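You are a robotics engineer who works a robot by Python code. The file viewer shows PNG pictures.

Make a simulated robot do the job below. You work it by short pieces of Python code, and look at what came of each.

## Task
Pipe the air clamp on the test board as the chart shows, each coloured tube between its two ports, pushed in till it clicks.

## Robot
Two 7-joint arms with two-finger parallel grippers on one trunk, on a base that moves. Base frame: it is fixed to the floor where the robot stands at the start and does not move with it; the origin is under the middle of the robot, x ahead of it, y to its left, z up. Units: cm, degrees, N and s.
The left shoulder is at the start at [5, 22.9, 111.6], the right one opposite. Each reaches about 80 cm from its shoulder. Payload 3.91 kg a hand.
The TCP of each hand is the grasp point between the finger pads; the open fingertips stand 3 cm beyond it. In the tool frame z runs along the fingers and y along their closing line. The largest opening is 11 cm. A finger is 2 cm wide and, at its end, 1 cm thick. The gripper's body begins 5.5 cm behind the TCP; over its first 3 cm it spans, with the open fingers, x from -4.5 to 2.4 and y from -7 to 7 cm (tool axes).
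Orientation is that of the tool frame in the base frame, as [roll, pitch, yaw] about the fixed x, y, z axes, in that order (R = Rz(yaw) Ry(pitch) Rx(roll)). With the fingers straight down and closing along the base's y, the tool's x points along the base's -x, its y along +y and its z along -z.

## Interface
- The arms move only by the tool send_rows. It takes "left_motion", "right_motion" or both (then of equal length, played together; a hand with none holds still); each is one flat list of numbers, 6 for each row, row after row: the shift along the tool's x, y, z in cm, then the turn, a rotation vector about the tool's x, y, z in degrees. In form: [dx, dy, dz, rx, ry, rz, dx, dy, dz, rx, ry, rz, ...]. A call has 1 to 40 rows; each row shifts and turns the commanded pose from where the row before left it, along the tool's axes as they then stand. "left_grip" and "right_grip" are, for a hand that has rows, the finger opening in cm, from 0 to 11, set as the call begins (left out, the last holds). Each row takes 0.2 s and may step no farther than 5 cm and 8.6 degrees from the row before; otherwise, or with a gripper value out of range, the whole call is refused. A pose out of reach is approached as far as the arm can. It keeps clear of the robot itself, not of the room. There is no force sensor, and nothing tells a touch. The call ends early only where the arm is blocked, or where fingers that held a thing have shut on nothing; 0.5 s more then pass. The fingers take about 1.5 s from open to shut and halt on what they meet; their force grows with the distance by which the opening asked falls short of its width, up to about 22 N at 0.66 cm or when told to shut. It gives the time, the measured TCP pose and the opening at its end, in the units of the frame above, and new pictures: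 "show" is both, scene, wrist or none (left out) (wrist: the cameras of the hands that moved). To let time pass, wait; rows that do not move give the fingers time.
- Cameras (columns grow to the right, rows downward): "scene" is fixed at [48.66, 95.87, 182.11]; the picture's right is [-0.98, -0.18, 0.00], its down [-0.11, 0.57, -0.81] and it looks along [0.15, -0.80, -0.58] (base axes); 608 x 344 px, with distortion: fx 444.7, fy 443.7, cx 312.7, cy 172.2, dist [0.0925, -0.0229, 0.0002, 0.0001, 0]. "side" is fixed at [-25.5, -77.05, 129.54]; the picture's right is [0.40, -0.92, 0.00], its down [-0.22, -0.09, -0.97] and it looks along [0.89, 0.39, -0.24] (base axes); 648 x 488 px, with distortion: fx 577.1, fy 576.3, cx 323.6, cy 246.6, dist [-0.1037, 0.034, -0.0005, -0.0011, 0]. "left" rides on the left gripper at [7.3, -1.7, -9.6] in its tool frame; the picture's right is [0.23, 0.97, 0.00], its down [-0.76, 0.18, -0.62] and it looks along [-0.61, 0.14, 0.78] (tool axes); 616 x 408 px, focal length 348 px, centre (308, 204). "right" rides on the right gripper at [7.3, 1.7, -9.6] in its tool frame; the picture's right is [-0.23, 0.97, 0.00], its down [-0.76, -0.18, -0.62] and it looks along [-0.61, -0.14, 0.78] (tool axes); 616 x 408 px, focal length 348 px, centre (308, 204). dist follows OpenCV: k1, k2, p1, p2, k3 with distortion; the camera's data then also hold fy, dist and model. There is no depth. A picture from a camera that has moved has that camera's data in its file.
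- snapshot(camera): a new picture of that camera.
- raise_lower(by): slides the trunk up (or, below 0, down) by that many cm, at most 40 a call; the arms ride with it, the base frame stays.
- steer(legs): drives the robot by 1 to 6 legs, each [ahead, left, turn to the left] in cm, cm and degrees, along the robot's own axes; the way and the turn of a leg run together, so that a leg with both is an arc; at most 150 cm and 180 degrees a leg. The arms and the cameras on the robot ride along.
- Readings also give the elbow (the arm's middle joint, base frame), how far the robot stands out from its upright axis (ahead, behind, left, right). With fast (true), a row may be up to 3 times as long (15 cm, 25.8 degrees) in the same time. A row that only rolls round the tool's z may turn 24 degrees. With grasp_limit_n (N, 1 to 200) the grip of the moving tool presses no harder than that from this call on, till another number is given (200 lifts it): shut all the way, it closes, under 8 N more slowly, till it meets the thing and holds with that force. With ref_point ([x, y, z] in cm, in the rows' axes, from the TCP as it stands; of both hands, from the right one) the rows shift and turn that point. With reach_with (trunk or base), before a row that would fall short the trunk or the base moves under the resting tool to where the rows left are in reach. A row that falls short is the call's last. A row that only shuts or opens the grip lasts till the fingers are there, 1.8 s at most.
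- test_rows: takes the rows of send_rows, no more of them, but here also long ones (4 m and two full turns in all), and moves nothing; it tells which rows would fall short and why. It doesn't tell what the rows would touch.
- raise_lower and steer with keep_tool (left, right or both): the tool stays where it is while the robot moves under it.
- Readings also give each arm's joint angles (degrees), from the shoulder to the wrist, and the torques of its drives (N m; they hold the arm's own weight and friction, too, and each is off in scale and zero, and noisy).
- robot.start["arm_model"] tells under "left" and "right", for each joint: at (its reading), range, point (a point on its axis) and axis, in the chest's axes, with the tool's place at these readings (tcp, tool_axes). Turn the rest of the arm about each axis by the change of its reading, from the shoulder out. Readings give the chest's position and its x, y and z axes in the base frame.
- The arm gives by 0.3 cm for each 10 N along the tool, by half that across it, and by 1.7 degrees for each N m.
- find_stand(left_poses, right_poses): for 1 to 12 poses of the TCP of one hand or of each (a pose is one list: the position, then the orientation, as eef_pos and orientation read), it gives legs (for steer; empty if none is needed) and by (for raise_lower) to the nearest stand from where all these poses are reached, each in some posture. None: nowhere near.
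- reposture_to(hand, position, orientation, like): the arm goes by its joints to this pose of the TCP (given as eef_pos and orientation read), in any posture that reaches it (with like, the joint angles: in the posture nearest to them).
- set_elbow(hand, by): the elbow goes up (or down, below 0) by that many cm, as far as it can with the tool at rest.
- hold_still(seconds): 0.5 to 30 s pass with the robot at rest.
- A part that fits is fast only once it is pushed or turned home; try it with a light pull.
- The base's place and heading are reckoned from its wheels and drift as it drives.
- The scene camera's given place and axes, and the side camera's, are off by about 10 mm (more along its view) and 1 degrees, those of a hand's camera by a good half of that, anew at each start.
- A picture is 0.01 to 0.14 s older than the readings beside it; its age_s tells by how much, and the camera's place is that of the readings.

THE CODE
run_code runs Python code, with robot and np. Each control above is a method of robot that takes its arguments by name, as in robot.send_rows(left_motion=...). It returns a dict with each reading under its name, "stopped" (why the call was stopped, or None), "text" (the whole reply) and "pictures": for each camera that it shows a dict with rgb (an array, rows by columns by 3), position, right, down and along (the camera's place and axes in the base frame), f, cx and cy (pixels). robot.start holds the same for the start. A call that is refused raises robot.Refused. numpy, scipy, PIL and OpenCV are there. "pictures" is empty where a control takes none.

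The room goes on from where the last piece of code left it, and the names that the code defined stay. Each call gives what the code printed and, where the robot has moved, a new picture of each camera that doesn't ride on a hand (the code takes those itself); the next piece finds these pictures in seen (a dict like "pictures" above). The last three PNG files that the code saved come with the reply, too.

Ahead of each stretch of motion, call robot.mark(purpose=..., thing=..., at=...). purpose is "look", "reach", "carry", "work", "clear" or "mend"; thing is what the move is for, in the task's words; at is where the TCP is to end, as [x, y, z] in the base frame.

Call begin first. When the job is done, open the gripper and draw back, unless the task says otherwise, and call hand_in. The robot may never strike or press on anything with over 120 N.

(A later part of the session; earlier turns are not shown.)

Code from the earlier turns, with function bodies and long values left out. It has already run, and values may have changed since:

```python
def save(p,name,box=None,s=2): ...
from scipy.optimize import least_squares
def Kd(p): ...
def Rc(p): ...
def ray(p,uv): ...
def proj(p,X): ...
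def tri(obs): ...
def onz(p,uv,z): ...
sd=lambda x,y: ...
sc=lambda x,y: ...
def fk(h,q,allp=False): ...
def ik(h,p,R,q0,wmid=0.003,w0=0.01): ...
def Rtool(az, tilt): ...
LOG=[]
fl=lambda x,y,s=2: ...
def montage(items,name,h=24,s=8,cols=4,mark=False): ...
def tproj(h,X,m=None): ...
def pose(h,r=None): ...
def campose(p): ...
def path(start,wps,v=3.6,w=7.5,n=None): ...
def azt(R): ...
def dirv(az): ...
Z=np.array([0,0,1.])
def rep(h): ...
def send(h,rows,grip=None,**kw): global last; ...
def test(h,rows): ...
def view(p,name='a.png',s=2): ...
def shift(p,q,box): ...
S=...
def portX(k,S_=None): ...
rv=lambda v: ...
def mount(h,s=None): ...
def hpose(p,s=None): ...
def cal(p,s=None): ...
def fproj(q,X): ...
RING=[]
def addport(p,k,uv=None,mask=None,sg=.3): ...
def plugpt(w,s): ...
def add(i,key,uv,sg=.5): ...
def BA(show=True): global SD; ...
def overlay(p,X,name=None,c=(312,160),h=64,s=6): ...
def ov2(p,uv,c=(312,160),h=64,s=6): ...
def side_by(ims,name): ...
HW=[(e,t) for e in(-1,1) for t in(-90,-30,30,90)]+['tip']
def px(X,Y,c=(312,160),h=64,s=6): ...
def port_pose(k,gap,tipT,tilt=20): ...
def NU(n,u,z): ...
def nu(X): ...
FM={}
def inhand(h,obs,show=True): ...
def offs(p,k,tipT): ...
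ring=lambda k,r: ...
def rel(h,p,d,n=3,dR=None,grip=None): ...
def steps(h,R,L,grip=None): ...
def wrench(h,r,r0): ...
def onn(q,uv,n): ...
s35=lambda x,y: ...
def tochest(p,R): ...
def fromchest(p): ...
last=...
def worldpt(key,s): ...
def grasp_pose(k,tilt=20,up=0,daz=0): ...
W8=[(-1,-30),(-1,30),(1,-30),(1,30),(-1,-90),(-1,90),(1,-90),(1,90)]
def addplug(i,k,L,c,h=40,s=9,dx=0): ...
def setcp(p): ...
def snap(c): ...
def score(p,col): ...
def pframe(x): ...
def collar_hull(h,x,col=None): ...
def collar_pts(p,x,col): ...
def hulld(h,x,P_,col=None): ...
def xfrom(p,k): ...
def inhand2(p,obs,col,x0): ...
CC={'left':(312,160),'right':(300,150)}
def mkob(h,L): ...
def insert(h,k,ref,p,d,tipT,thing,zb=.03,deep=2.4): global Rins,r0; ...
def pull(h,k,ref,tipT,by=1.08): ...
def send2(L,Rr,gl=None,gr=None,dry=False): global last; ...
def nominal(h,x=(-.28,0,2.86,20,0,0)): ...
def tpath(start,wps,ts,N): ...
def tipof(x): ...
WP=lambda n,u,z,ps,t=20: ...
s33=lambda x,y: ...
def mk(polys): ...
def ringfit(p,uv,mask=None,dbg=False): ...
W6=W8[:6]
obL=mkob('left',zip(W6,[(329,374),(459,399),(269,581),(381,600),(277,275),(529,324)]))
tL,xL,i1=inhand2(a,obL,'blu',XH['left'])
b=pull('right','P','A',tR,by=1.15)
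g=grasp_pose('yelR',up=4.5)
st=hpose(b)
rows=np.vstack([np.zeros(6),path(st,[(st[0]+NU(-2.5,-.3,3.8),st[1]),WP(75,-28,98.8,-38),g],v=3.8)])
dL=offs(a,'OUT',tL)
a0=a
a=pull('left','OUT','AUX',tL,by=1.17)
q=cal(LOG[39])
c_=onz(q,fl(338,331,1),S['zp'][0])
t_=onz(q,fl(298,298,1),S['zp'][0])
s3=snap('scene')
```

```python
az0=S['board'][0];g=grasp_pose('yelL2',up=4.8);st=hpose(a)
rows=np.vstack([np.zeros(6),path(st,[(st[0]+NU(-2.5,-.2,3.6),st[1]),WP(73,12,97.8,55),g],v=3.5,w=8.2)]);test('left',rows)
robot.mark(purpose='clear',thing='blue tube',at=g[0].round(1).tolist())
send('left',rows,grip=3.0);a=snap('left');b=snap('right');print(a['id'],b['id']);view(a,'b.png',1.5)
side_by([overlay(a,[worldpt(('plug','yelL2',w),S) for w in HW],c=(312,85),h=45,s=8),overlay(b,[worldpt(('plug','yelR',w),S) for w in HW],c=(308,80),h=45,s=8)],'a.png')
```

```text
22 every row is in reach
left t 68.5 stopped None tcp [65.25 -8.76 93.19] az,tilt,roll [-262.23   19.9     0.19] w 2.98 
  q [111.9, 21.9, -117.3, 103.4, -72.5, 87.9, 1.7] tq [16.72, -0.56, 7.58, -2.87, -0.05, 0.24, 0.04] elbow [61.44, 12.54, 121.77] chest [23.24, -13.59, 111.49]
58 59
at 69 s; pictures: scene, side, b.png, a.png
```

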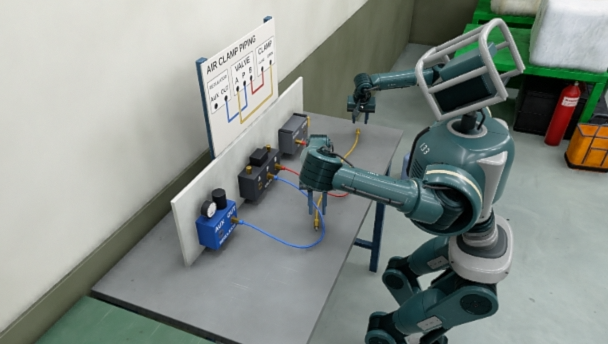

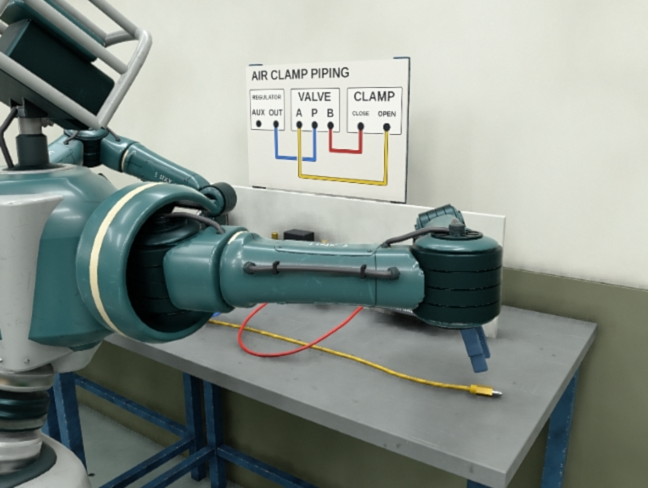

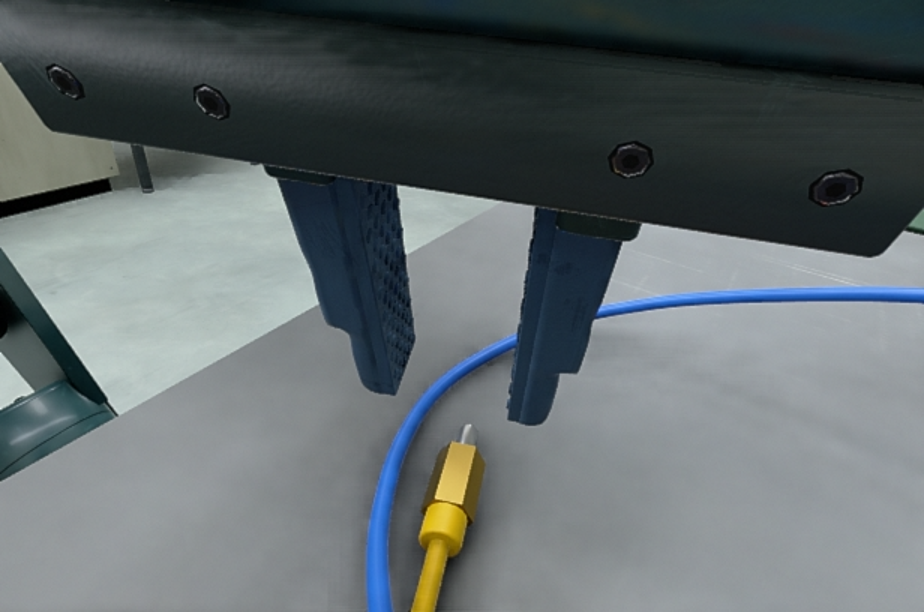

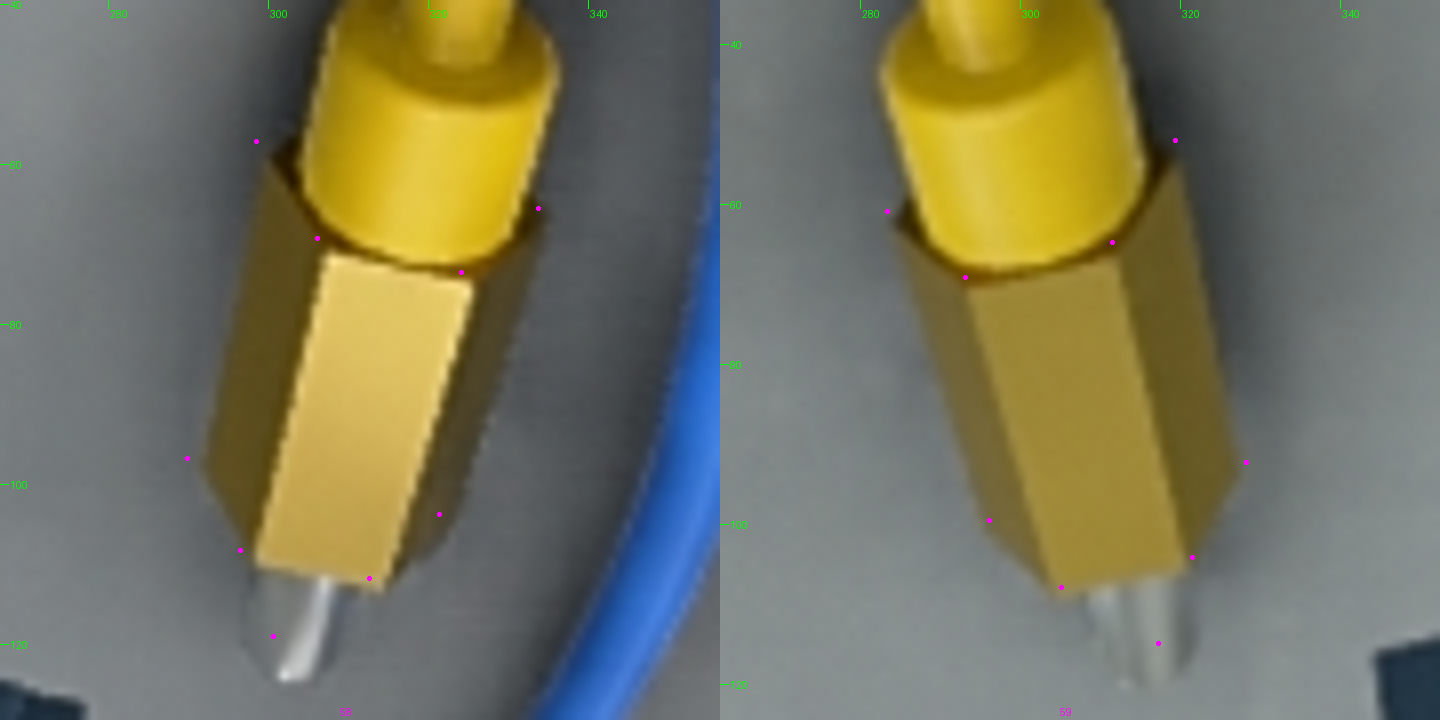

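```python
addplug(58,'yelL2',[(327,251),(475,283),(255,564),(383,592),(268,157),(549,217),(202,470),(449,533)],(312,85),45,8)
S['yelR2']=S['yelR'].copy()
addplug(59,'yelR2',[(968,290),(1114,256),(1057,601),(1188,571),(890,222),(1176,154),(986,533),(1243,474)],(308,80),45,8,720)
add(52,('plug','yelR2','c'),(482.2,390.2),.7);add(39,('plug','yelL2','c'),fl(338,331,1),2)
BA(['zp','yelL2','yelR2','e58','e59'])
q=cal(a);sc_=score(a,'blu');c0=np.r_[S['yelL2'][:2],S['zp'][0]];az=S['yelL2'][2]
for v in(5,25,45,65,85,105,120):
    row=sc_[v,325:385];k=np.where(row>(row.max()+np.median(row))/2)[0]+325;u0,u1=k.min()-.5,k.max()+.5
    out=[]
    for z in(85.22,85.8):
        X=onz(q,((u0+u1)/2,v),z)-c0;wd=np.linalg.norm(onz(q,(u0,v),z)-onz(q,(u1,v),z));out.append(np.array([X@dirv(az),X@dirv(az+90),wd]))
    print(v,out)
s3=snap('scene');overlay(s3,[onz(q,uv,85.22) for uv in[(362,5),(361,45),(354,85),(343,120)]]+[c0],c=(316,222),h=24,s=14).save('a.png')
```

```text
zp [85.655] +- [0.07]
yelL2 [65.351, -7.596, 98.715] +- [0.08 0.09 0.41]
yelR2 [57.517, -68.198, -87.696] +- [0.09 0.11 0.39]
e58 [0.021, -0.008, -0.048, -0.012, -0.005, -0.0] +- [0.08 0.08 0.07 0.08 0.08 0.08]
e59 [0.001, 0.095, -0.06, 0.009, -0.003, 0.001] +- [0.09 0.09 0.07 0.08 0.08 0.08]
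rms 0.46668750004232507 []
5 [array([-4.05,  1.23,  0.66]), array([-4.34,  1.13,  0.63])]
25 [array([-3.26,  1.58,  0.65]), array([-3.58,  1.46,  0.62])]
45 [array([-2.36,  1.89,  0.59]), array([-2.72,  1.76,  0.57])]
65 [array([-1.34,  2.15,  0.62]), array([-1.74,  2.01,  0.6 ])]
85 [array([-0.17,  2.31,  0.61]), array([-0.61,  2.16,  0.59])]
105 [array([1.17, 2.42, 0.65]), array([0.67, 2.27, 0.62])]
120 [array([2.33, 2.37, 0.57]), array([1.79, 2.22, 0.55])]
at 69 s; pictures: a.png
```

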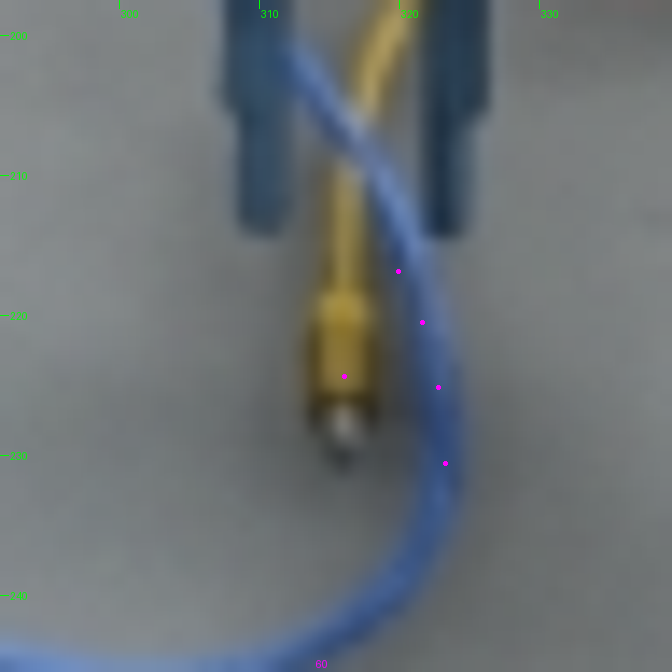

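```python
gl=grasp_pose('yelL2',up=.08);gr=grasp_pose('yelR2',up=.03);lat=dirv(S['yelL2'][2]+90)
L,oL=tpath(hpose(a),[(gl[0]+Z*2.2-lat*.42,gl[1]),(gl[0]+Z*1.0-lat*.40,gl[1]),(gl[0]+Z*.5-lat*.2,gl[1]),(gl[0]-lat*.15,gl[1])],[1.5,3,4,4.8],7)
Rr=path(hpose(b),[gr],n=7);print([((o[0]-gl[0])@lat).round(2) for o in oL],[(o[0]-gl[0])[2].round(2) for o in oL])
r0=last
robot.mark(purpose='reach',thing='yellow tube',at=gl[0].round(1).tolist())
send2(L,Rr,gl=2.4);a=snap('left');b=snap('right');print(a['id'],b['id'],gl[0],hpose(a)[0],gr[0],hpose(b)[0],wrench('left',last,r0))
side_by([ov2(a,nominal('left'),c=CC['left']),ov2(b,nominal('right'),c=CC['right'])],'a.png');view(a,'b.png',1.5)
```

```text
[np.float64(0.2), np.float64(0.01), np.float64(-0.31), np.float64(-0.42), np.float64(-0.4), np.float64(-0.22), np.float64(-0.16), np.float64(-0.15)] [np.float64(4.96), np.float64(4.23), np.float64(2.97), np.float64(1.78), np.float64(1.07), np.float64(0.58), np.float64(0.21), np.float64(0.0)]
left t 70.3 stopped None tcp [65.58 -8.96 88.71] az,tilt,roll [-261.46   20.      0.38] w 2.36 
  q [106.6, 20.5, -119.7, 101.4, -76.7, 84.2, 3.0] tq [11.94, 0.03, 4.45, -1.13, -0.19, -0.67, 0.1] elbow [62.58, 11.72, 119.14] chest [23.12, -13.52, 111.57]
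right t 70.3 stopped None tcp [ 57.44 -67.05  88.23] az,tilt,roll [-87.7  20.2   0. ] w 3.77 
  q [93.0, 73.9, -103.9, 102.6, -111.1, 85.1, -71.7] tq [10.0, 0.76, 4.0, -0.05, -0.22, 0.16, 0.0] elbow [28.46, -67.82, 111.61] chest [23.12, -13.52, 111.57]
61 62 [65.54 -8.8  88.3 ] [65.61 -8.91 88.72] [ 57.47 -66.98  88.25] [ 57.34 -67.02  88.05] [ -0.07   0.3  -14.44]
at 70 s; pictures: scene, side, a.png, b.png
```

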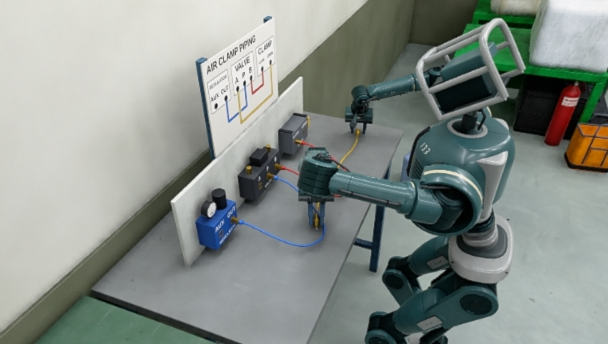

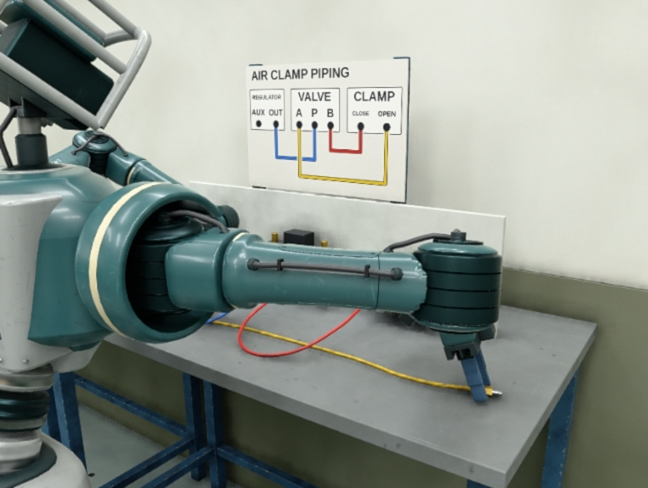

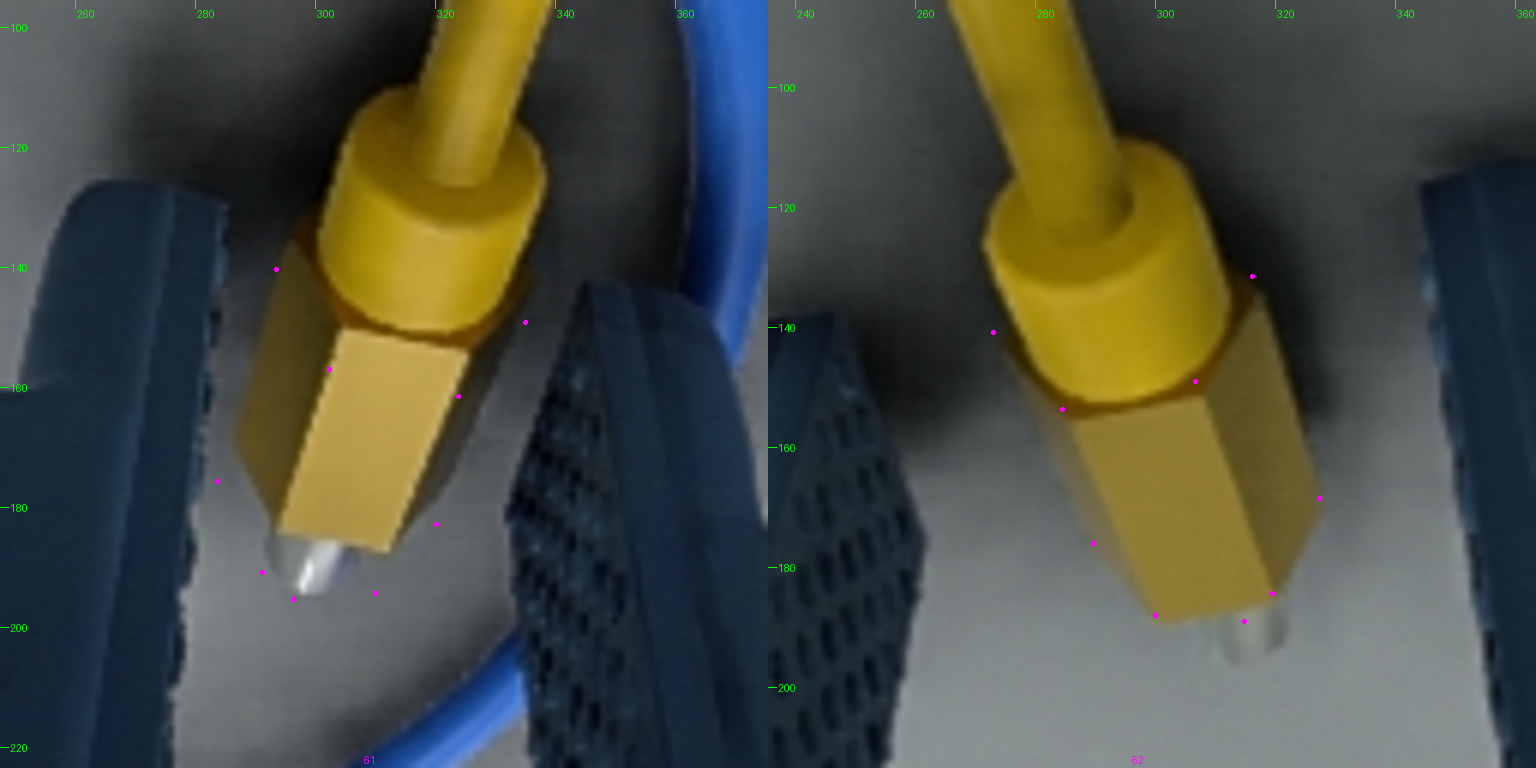

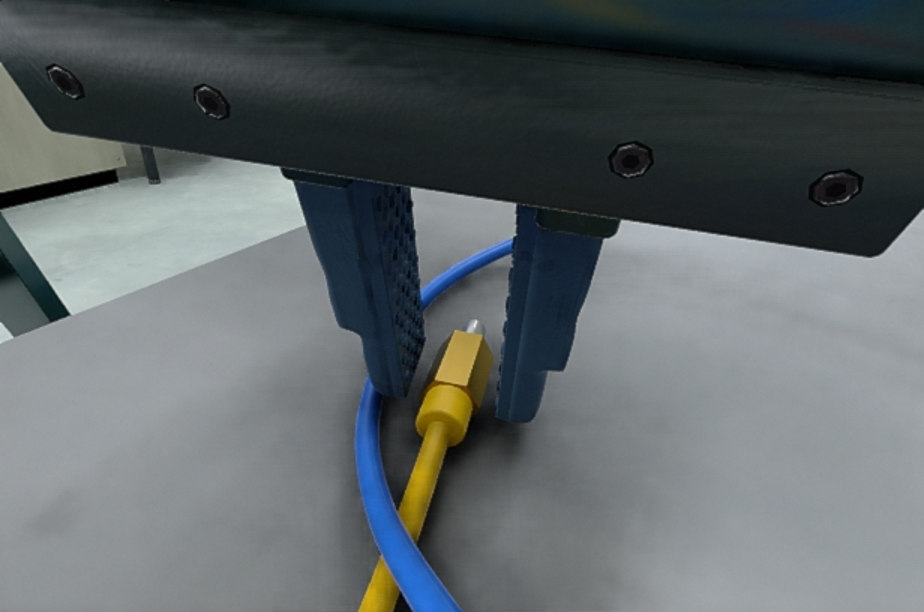

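```python
R=hpose(a)[1]
robot.mark(purpose='mend',thing='yellow tube',at=(gl[0]-lat*.65).round(1).tolist())
send('left',[np.r_[R.T@d,0,0,0] for d in(Z*.55-lat*.05,-lat*.4,-Z*.25-lat*.07,-Z*.33)]);a=snap('left');print(a['id'],hpose(a)[0],wrench('left',last,r0))
ov2(a,nominal('left'),c=CC['left']).save('a.png');view(a,'b.png',1.5)
```

```text
left t 71.3 stopped None tcp [65.84 -8.65 88.69] az,tilt,roll [-261.5    20.      0.28] w 2.38 
  q [106.4, 20.7, -119.7, 100.7, -76.7, 84.4, 2.2] tq [10.94, -0.81, 4.19, -1.27, -0.68, -1.27, 0.28] elbow [62.47, 11.84, 118.9] chest [23.1, -13.52, 111.57]
63 [65.94 -8.66 88.72] [  2.62  -0.96 -18.5 ]
at 71 s; pictures: scene, side, a.png, b.png
```

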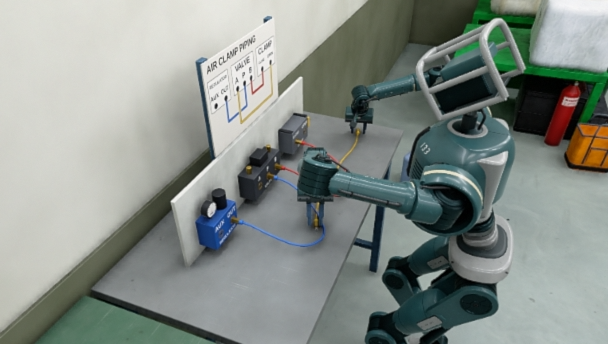

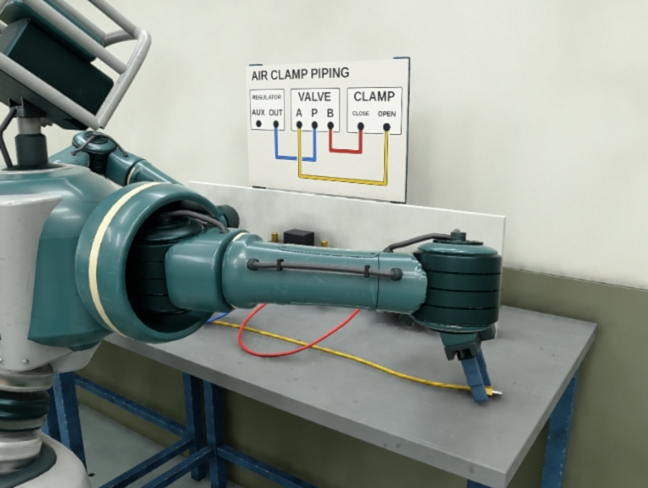

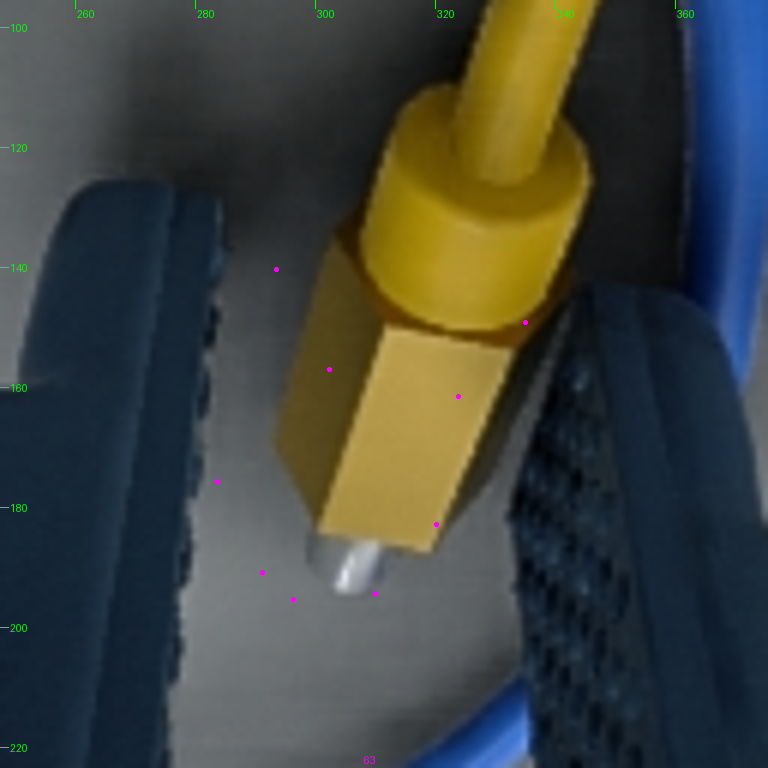

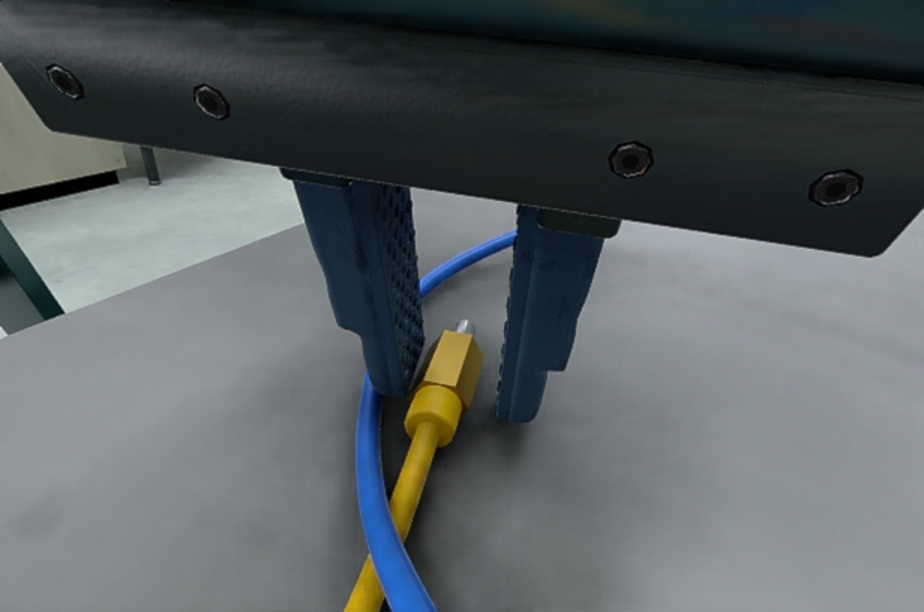

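```python
for p in(LOG[58],LOG[61],LOG[63]):
    q=cal(p);sc_=score(p,'blu');t,R=hpose(p);print(p['id'],'hand lat,f',((t-c0)@lat).round(2),((t-c0)@dirv(az)).round(2))
    out=[]
    for v in((45,65,85,105,120) if p['id']==58 else (60,100,125,140,215,225)):
        row=sc_[v,290:390];k=np.where(row>row.max()*.6)[0]+290;u0,u1=k.min()-.5,k.max()+.5
        X=onz(q,((u0+u1)/2,v),85.22)-c0;out.append([X@dirv(az),X@lat])
    print(np.array(out).T)
print(np.array(last['left_joint torques'])-r0['left_joint torques'])
s3=snap('scene');ov2(s3,[0,0],c=(316,222),h=24,s=14).save('a.png')
```

```text
58 hand lat,f 0.2 -1.15
[[-2.36 -1.34 -0.17  1.17  2.33]
 [ 1.89  2.15  2.31  2.42  2.37]]
61 hand lat,f -0.06 -1.34
[[-4.8  -3.32 -2.14 -1.31  5.34  6.79]
 [ 0.62  1.54  2.07  2.33  2.18  1.71]]
63 hand lat,f -0.42 -1.14
[[-4.64 -3.12 -1.93 -1.1   5.46  6.83]
 [ 0.42  1.2   1.7   1.97  2.13  1.88]]
[-5.78 -0.25 -3.39  1.6  -0.63 -1.51  0.24]
at 71 s; pictures: a.png
```

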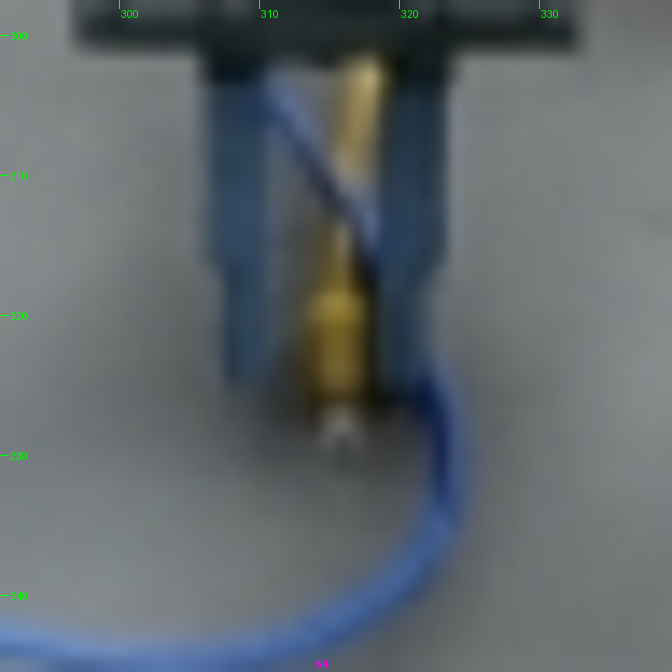

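```python
R=hpose(a)[1];fw=dirv(az)
robot.mark(purpose='mend',thing='yellow tube',at=gl[0].round(1).tolist())
D=[Z*1.0,Z*.55+fw*.7,fw*1.6-lat*.05,fw*.7-Z*.8,-Z*.55,-Z*.22+lat*.15,lat*.45-fw*.05,-fw*.7+lat*.05,-fw*1.4,-fw*.8]
send('left',[np.r_[R.T@d,0,0,0] for d in D]);a=snap('left');t=hpose(a)[0];print(a['id'],t,(t-c0)@lat,(t-c0)@fw,wrench('left',last,r0))
b=snap('right')
side_by([ov2(a,nominal('left'),c=CC['left']),ov2(b,nominal('right'),c=CC['right'])],'a.png');view(a,'b.png',1.5)
```

```text
left t 73.8 stopped None tcp [65.45 -8.3  88.1 ] az,tilt,roll [-261.33   20.1    -0.09] w 2.38 
  q [106.6, 20.9, -120.5, 102.4, -77.3, 83.5, 3.6] tq [16.29, -1.24, 7.93, -2.14, 0.04, -0.92, 0.07] elbow [62.29, 11.9, 118.76] chest [23.16, -13.5, 111.54]
65 [65.53 -8.35 88.19] -0.06123435964079625 -0.7736679468806322 [ 0.65 -4.71 -4.19]
at 74 s; pictures: scene, side, a.png, b.png
```

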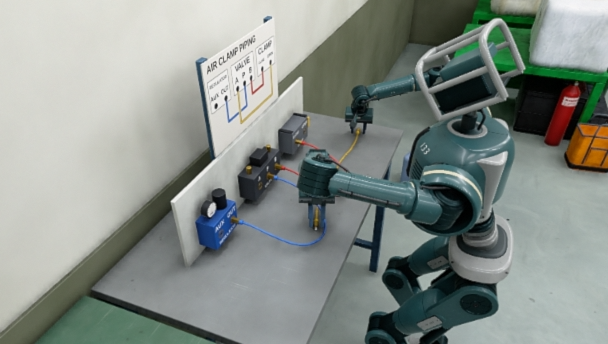

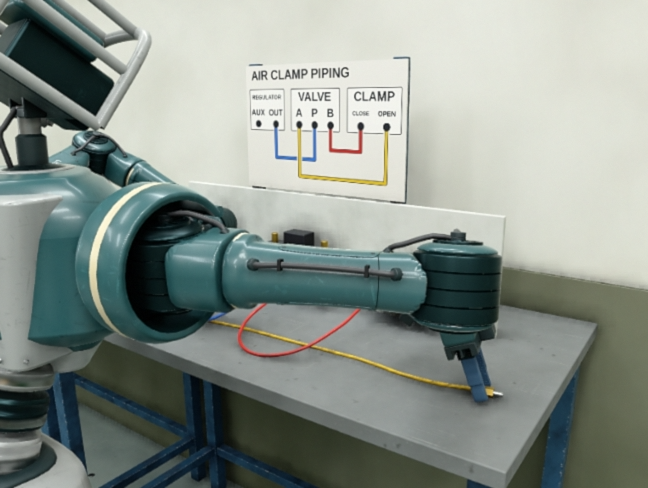

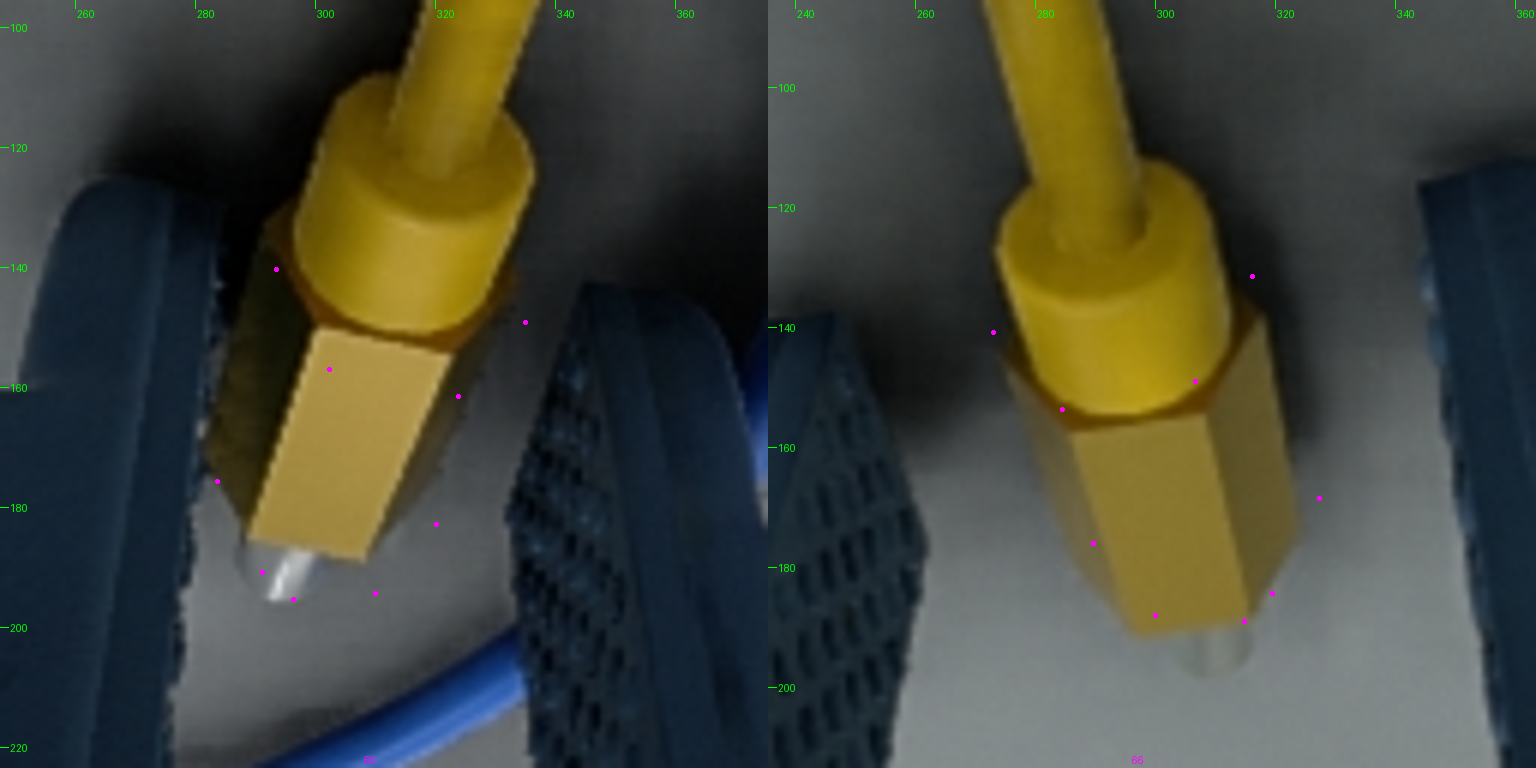

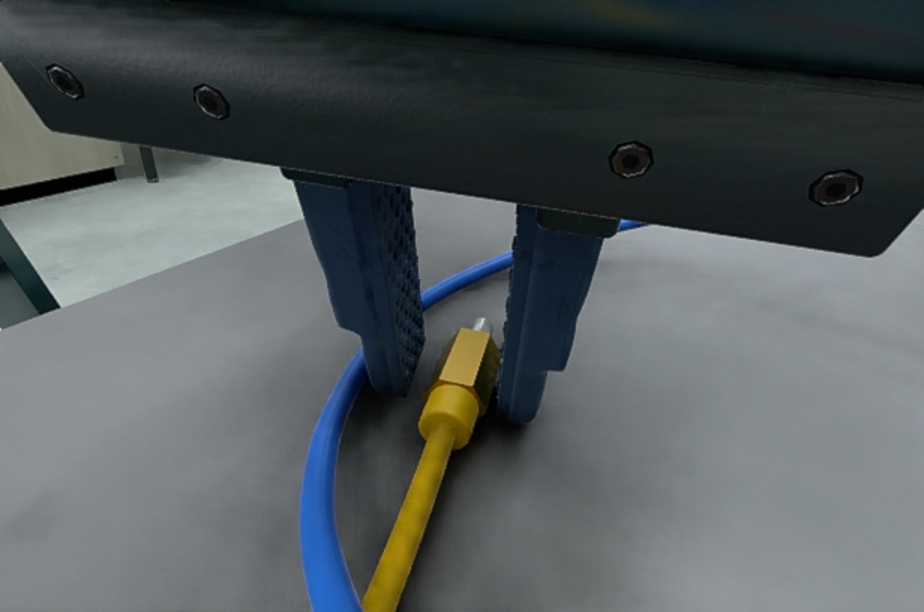

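```python
def freefit(h,L,dx=0):
    obs=mkob(h,[(w,(xy[0]-dx,xy[1])) for w,xy in zip(W8,L) if xy]);m=mount(h)
    def f(x):
        c,R=pframe(np.r_[x[:3],20.1,x[3],0]);return np.concatenate([tproj(h,c+R@plugpt(w,S),m)-uv for w,uv in obs])
    o=least_squares(f,[-.3,0,2.9,0]);x=o.x;t=np.radians(20.1);print(h,x,'fwd',(-x[0]*np.cos(t)+x[2]*np.sin(t)).round(2),'below',(x[0]*np.sin(t)+x[2]*np.cos(t)).round(2),o.fun.std().round(2))
freefit('left',[(317,327),(454,355),(246,540),(364,562),(267,220),(519,275),(204,457),None])
freefit('right',[(1071,432),(1205,413),(1136,635),(1250,619),(1001,348),(1264,313),None,(1299,535)],768)
```

```text
left [ 0.19 -0.18  2.55  0.22] fwd 0.7 below 2.46 0.6
right [-0.5  -0.1   2.9   5.16] fwd 1.46 below 2.55 0.32
at 74 s; pictures: none, as the robot has not moved
```

```python
R=hpose(a)[1]
robot.mark(purpose='reach',thing='yellow tube',at=gl[0].round(1).tolist())
send('left',[np.r_[R.T@(Z*.17-fw*.42-lat*.1),0,0,0]])
send2(np.zeros((1,6)),np.zeros((1,6)),0,0);a=snap('left');b=snap('right');print(a['id'],b['id'])
side_by([ov2(a,nominal('left'),c=CC['left']),ov2(b,nominal('right'),c=CC['right'])],'a.png')
```

```text
left t 74.4 stopped None tcp [65.64 -9.05 88.34] az,tilt,roll [-261.4   20.1    0. ] w 2.38 
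  q [106.3, 20.0, -120.2, 101.2, -76.9, 83.7, 3.4] tq [16.82, -0.11, 7.71, -1.65, -0.02, 0.22, 0.05] elbow [62.12, 11.54, 118.93] chest [23.14, -13.53, 111.66]
left t 75.1 stopped None tcp [65.63 -9.03 88.34] az,tilt,roll [-261.4   20.1    0. ] w 1.57 
  q [106.3, 20.0, -120.2, 101.3, -77.0, 83.6, 3.4] tq [18.29, 0.27, 7.12, -1.86, -0.07, 0.28, -0.01] elbow [62.49, 11.36, 118.58] chest [23.16, -13.53, 111.66]
right t 75.1 stopped None tcp [ 57.38 -67.09  88.17] az,tilt,roll [-88.2  20.2  -0. ] w 1.55 
  q [93.1, 73.9, -103.8, 102.5, -111.0, 85.3, -71.3] tq [9.62, 0.38, 3.67, 0.84, 0.0, 0.29, 0.03] elbow [28.33, -67.75, 111.66] chest [23.16, -13.53, 111.66]
67 68
at 75 s; pictures: scene, side, a.png
```

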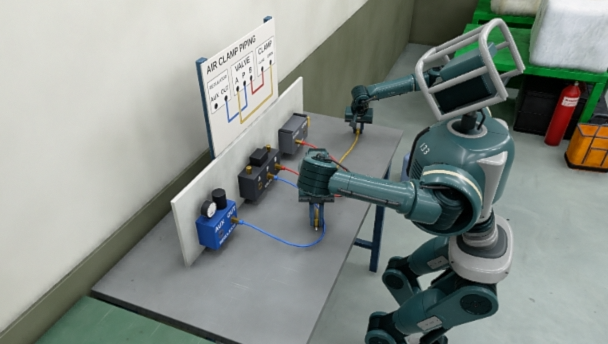

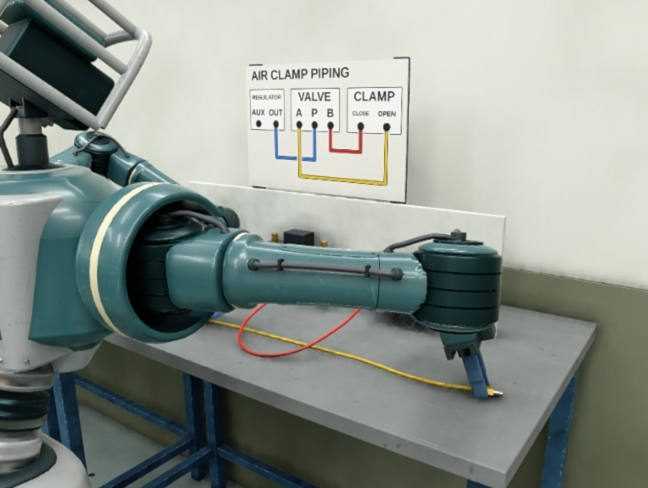

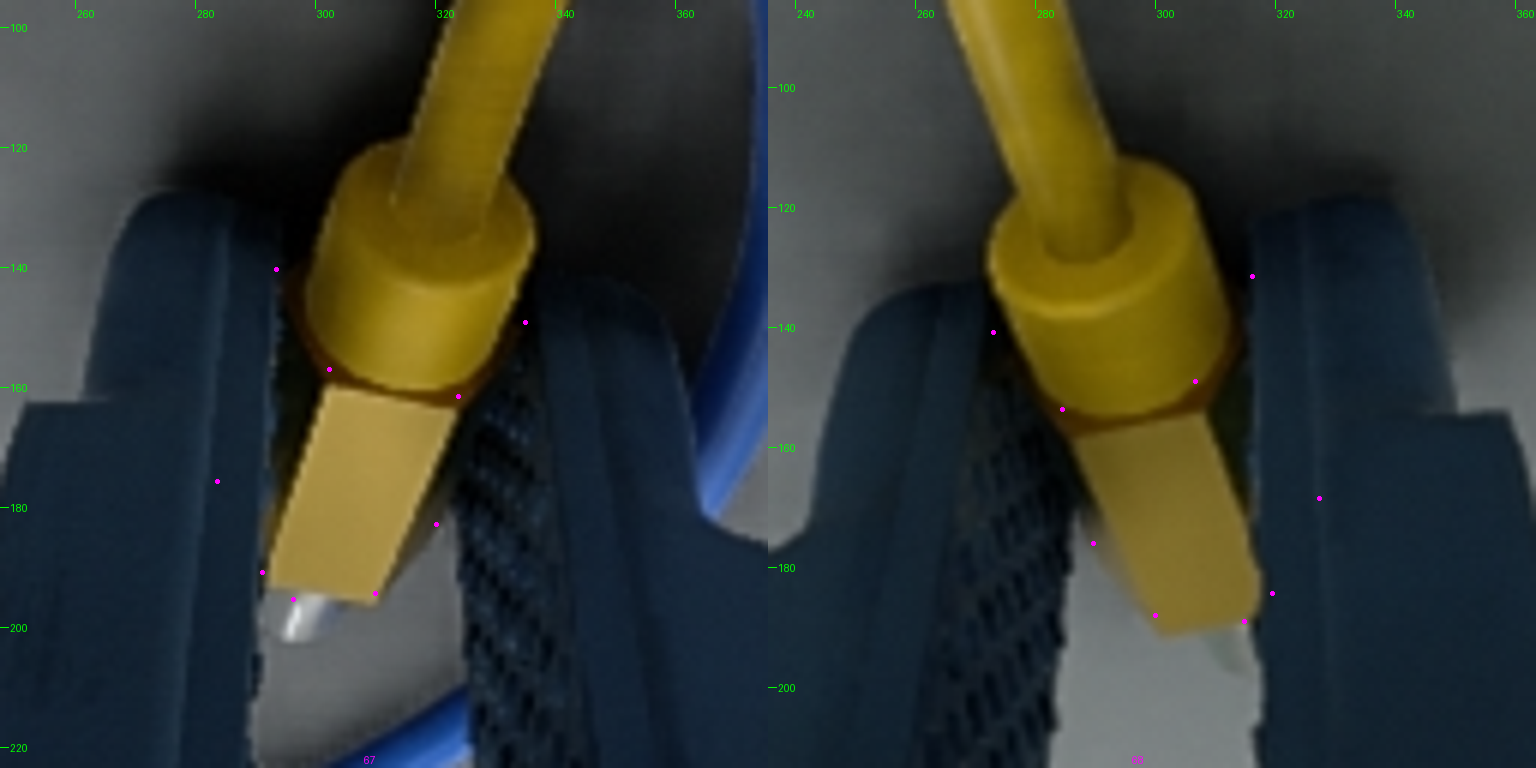

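```python
obL=mkob('left',zip(W6,[(325,383),(457,409),(264,587),(377,605)]))
obR=mkob('right',[(w,(x-768,y)) for w,(x,y) in zip(W6,[(1074,438),(1204,412),(1160,637)])])
tL,xL,i1=inhand2(a,obL,'yel',[-.35,0,2.9,20,0,0]);tR,xR,i2=inhand2(b,obR,'yel',[-.5,0,2.9,20,0,0])
az0=S['board'][0];gl=port_pose('A',1.3,tL);gr=port_pose('OPEN',1.3,tR)
ts=[3,9,13,15.5]
L,oL=tpath(hpose(a),[WP(68.5,5,89.8,92),WP(75,4.5,92.3,44),WP(79.5,2.9,94.5,14),gl],ts,18)
Rr,oR=tpath(hpose(b),[WP(71.5,-52,90,-66),WP(76,-44,92.8,-34),WP(79.5,-37.8,94.6,-11),gr],ts,18)
print(np.linalg.norm(L[:,3:],axis=1).max());send2(L,Rr,dry=True)
robot.mark(purpose='carry',thing='yellow tube',at=gl[0].round(1).tolist())
send2(L,Rr);a=snap('left');b=snap('right');print(a['id'],b['id'])
save(np.vstack([a['rgb'][::-1,::-1],b['rgb'][::-1,::-1]]),'b.png',s=1.5)
side_by([ov2(a,[uv for w,uv in obL],c=CC['left']),ov2(b,[uv for w,uv in obR],c=CC['right'])],'a.png')
side_by([overlay(a,ring('A',1.08),c=(295,200),h=40,s=8),overlay(b,ring('OPEN',1.08),c=(315,200),h=40,s=8)],'c.png')
```

```text
inhand [-0.36  0.03  2.83 19.87 -0.23  0.58] +- [0.05 0.02 0.07 0.61 0.35 1.03] tip [-2.83  0.04  3.72] rms 0.46
inhand [-0.49 -0.02  2.87 20.71  0.31 -0.88] +- [0.04 0.02 0.06 0.63 0.39 1.02] tip [-2.94 -0.03  3.79] rms 0.33
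8.10964988906605
18 every row is in reach
left t 79.3 stopped None tcp [ 80.45 -14.94  94.94] az,tilt,roll [-11.5  19.7  -0. ] w 1.57 
  q [107.6, 23.1, -113.3, 87.0, -90.7, 65.6, -116.3] tq [20.41, 0.59, 7.66, -2.64, -0.43, -0.21, 0.02] elbow [62.28, 12.83, 119.65] chest [23.21, -13.61, 111.6]
right t 79.3 stopped None tcp [ 72.61 -52.25  95.13] az,tilt,roll [-11.73  19.6    0.19] w 1.55 
  q [96.8, 53.3, -97.2, 93.9, -99.3, 73.1, -136.6] tq [15.48, -0.02, 4.77, 0.42, -0.07, -0.26, 0.04] elbow [38.95, -63.89, 113.7] chest [23.21, -13.61, 111.6]
69 70
at 79 s; pictures: scene, side, b.png, a.png, c.png
```

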